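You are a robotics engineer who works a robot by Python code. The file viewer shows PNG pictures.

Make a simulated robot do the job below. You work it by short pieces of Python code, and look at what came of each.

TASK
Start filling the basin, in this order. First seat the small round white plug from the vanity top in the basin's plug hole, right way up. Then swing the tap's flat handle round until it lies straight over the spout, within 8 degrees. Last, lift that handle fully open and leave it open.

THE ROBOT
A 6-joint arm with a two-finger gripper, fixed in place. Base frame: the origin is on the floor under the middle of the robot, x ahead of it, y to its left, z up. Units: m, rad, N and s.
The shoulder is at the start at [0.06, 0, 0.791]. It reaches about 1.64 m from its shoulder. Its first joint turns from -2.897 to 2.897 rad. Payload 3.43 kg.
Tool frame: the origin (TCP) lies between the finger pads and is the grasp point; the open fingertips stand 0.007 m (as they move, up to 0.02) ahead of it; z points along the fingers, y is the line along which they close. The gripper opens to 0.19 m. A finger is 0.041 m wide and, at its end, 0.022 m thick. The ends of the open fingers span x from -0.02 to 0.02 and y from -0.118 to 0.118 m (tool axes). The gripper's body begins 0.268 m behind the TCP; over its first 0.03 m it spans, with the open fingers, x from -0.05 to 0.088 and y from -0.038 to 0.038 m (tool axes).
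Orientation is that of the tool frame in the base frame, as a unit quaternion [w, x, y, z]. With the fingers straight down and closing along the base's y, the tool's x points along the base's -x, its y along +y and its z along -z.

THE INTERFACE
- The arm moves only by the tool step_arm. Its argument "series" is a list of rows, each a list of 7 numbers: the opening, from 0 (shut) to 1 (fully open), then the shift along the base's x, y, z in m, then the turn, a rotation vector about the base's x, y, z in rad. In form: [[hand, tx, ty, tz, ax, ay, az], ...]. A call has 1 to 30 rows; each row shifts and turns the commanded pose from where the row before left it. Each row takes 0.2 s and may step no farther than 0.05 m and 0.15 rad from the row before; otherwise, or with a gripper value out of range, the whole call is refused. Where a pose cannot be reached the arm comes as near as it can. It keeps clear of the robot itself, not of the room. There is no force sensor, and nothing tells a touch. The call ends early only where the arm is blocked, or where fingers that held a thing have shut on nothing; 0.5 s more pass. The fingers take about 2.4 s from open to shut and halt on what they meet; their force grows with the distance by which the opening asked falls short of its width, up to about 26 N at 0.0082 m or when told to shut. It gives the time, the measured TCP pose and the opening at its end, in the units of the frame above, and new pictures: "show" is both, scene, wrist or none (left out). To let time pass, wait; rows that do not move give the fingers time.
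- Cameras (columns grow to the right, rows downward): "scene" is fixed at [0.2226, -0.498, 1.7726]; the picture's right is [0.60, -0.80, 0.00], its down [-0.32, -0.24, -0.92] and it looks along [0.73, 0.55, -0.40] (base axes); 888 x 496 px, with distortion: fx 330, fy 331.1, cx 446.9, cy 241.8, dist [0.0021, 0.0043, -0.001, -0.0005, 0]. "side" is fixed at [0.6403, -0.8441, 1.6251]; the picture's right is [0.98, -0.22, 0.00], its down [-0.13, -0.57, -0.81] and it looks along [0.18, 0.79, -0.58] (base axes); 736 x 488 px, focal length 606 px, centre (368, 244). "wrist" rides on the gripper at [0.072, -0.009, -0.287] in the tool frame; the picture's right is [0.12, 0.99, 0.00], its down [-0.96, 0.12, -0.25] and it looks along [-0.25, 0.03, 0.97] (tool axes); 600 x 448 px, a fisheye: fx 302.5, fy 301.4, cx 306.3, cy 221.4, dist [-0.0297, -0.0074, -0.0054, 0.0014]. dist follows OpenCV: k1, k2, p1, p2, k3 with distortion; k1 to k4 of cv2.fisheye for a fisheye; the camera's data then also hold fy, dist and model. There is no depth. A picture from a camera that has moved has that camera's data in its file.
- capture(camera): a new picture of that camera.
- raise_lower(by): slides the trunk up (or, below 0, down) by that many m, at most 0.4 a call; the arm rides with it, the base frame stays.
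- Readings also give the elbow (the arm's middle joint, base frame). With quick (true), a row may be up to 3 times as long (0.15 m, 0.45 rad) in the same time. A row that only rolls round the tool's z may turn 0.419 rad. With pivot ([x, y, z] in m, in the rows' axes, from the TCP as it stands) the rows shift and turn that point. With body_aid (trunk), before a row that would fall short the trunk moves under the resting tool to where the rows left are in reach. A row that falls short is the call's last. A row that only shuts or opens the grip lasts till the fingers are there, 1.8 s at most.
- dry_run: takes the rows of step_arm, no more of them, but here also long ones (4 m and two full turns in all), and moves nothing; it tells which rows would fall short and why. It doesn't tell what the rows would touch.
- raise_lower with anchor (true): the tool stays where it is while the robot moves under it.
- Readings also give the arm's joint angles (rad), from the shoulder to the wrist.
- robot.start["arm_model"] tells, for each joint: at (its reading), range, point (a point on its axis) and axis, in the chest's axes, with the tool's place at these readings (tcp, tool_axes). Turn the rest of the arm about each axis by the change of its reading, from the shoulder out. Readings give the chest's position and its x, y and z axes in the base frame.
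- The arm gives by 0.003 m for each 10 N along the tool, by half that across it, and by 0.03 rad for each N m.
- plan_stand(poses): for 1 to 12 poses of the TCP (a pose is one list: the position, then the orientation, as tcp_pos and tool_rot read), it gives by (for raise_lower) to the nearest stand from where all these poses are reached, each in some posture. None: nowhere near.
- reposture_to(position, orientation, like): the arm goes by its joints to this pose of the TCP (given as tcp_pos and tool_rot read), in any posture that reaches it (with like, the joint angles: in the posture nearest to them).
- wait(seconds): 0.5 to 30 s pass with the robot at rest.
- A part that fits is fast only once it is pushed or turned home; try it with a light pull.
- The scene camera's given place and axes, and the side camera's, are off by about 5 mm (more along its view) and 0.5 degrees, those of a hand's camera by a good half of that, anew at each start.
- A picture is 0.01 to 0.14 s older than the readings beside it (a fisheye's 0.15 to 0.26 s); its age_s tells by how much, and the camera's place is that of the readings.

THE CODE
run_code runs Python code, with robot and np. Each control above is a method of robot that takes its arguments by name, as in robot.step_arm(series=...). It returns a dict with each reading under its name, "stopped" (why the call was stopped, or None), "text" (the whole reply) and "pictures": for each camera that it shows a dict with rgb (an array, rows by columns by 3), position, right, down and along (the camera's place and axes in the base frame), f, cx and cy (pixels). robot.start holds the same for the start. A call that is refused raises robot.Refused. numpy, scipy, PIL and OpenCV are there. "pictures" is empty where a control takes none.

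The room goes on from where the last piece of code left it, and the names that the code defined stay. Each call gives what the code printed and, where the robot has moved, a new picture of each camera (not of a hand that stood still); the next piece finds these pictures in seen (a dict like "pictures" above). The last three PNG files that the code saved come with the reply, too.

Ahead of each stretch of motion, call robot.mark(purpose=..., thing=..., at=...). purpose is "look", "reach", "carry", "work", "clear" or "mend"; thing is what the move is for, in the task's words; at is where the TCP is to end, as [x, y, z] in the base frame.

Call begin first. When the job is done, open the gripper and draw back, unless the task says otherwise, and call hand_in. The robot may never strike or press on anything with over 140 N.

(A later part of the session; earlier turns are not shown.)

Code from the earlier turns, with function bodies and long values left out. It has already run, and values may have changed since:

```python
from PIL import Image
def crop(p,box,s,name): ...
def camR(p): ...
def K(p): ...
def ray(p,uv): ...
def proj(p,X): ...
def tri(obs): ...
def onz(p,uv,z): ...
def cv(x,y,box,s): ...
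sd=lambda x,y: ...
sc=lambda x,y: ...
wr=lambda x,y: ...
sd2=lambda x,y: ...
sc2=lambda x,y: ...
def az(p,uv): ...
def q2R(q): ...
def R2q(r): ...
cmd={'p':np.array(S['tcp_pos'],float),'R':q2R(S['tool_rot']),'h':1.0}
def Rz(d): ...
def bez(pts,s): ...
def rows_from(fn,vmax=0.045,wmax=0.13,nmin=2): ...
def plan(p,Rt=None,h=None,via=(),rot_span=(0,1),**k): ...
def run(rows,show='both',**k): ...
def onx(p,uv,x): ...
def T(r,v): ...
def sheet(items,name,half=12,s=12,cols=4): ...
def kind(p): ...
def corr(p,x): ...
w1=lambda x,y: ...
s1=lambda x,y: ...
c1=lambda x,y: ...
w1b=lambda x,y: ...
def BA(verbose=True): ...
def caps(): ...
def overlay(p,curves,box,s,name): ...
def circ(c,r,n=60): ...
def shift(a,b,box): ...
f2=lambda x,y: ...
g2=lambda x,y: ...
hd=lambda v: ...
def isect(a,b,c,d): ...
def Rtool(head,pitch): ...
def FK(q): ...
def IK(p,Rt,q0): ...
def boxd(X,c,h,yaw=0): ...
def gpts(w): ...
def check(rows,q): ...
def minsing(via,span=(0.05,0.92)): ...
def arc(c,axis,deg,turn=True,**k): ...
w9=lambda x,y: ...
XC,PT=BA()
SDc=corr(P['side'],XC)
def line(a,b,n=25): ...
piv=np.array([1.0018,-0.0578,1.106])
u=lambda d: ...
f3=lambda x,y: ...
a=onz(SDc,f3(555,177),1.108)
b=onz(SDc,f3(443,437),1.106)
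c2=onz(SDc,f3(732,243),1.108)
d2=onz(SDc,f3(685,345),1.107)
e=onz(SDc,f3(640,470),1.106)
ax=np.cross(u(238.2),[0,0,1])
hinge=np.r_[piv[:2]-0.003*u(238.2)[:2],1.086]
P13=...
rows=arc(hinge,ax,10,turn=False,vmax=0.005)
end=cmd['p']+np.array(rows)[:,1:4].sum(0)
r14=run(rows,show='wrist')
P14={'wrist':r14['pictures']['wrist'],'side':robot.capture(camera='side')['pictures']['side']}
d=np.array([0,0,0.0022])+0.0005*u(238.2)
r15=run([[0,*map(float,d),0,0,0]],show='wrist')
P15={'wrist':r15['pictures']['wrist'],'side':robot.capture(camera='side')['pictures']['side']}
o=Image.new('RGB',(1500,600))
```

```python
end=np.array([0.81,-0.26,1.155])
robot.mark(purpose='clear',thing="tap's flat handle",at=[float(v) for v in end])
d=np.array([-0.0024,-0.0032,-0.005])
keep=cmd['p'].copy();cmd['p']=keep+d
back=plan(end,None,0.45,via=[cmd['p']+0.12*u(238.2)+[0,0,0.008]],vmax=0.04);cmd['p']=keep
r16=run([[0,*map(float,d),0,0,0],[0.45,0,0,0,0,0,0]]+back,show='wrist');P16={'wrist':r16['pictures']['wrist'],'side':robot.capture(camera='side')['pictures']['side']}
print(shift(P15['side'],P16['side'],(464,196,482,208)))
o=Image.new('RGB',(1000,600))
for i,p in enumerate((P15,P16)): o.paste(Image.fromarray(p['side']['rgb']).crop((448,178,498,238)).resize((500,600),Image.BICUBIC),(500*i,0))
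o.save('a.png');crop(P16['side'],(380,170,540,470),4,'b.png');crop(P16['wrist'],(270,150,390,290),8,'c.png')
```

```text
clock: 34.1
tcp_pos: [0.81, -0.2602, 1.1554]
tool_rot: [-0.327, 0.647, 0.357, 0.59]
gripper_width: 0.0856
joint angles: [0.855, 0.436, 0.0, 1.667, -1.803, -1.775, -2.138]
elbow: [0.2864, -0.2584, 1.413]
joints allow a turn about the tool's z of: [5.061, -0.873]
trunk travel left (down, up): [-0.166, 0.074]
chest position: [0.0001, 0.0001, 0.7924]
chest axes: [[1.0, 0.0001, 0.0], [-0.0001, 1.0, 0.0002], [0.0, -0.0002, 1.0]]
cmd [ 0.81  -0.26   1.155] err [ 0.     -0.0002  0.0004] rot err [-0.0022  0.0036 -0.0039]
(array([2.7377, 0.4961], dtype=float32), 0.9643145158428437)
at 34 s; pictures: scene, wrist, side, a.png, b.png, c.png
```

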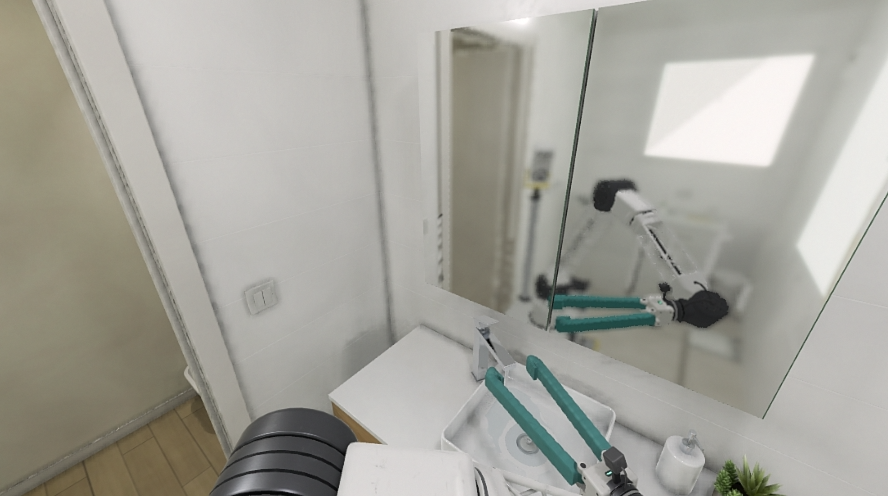

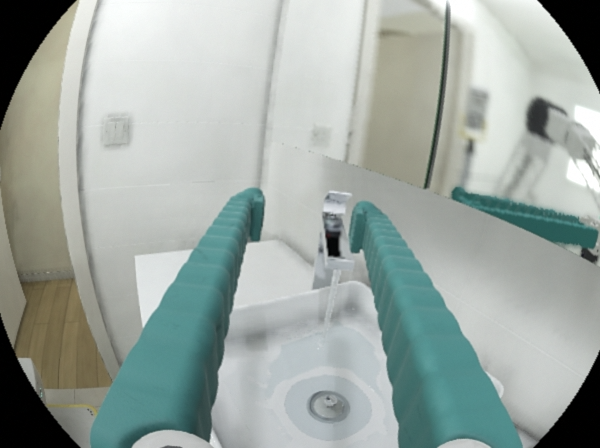

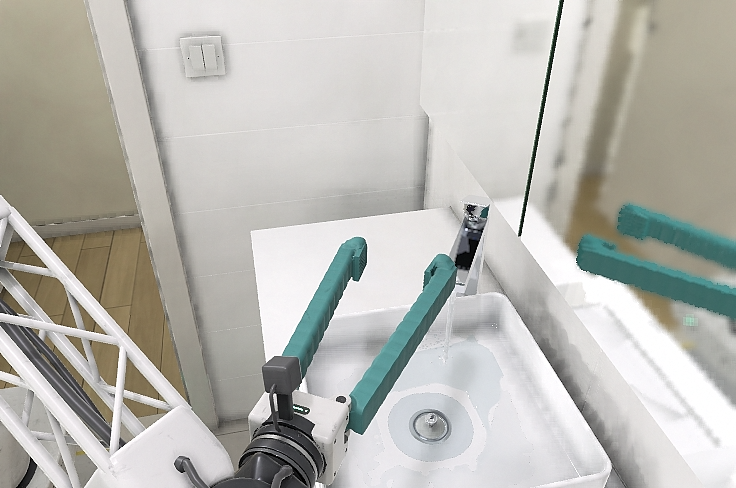

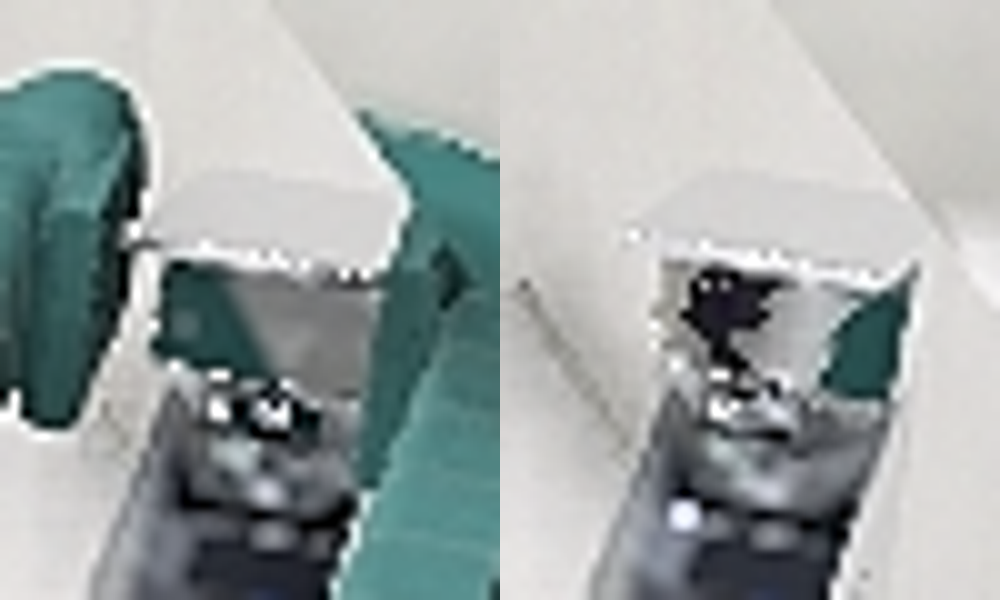

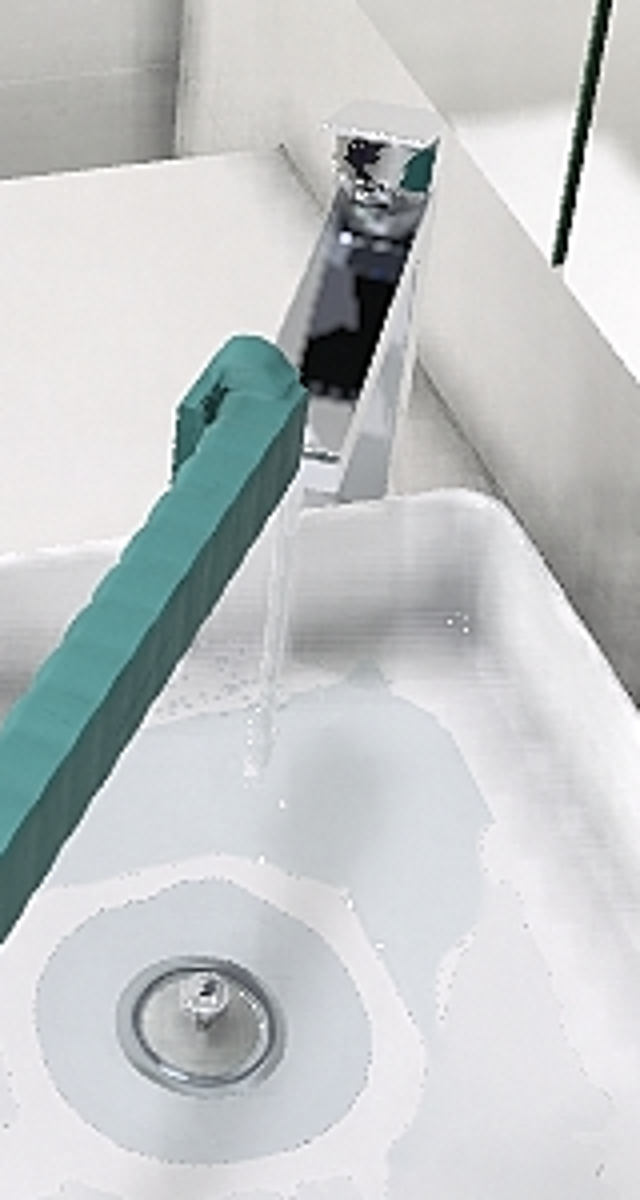

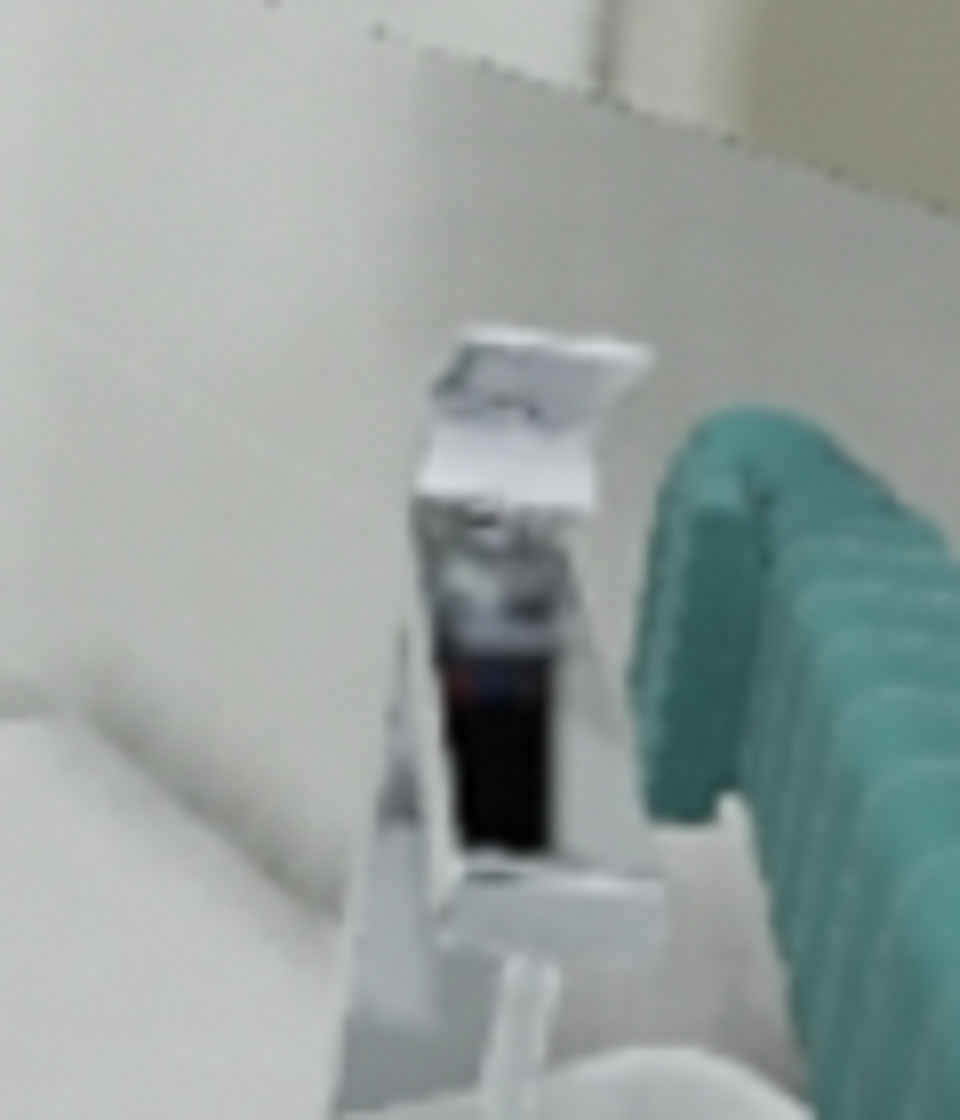

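```python
Wc=corr(P16['wrist'],XC)
L=tri([(SDc,cv(128,238,(448,178),10)),(Wc,cv(465,330,(270,150),8))]);Rr=tri([(SDc,cv(368,276,(448,178),10)),(Wc,cv(655,350,(270,150),8))])
m=(L[0]+Rr[0])/2;print(L,Rr,'heading by tip',hd(m-piv),'by edge',hd(Rr[0]-L[0])-90,'spout 238.2; tip rise',m[2]-1.1055)
```

```text
(array([ 0.9545, -0.0995,  1.1366]), [array([-0.1, -0.2]), array([0.1, 0.1])]) (array([ 0.9846, -0.1241,  1.1393]), [array([0.5, 0.6]), array([-0.4, -0.5])]) heading by tip 239.11696503522907 by edge 230.76345256120732 spout 238.2; tip rise 0.03244603367021992
at 34 s; pictures: none, as the robot has not moved
```

Request:
hand_in()

```text
Handed in.
```

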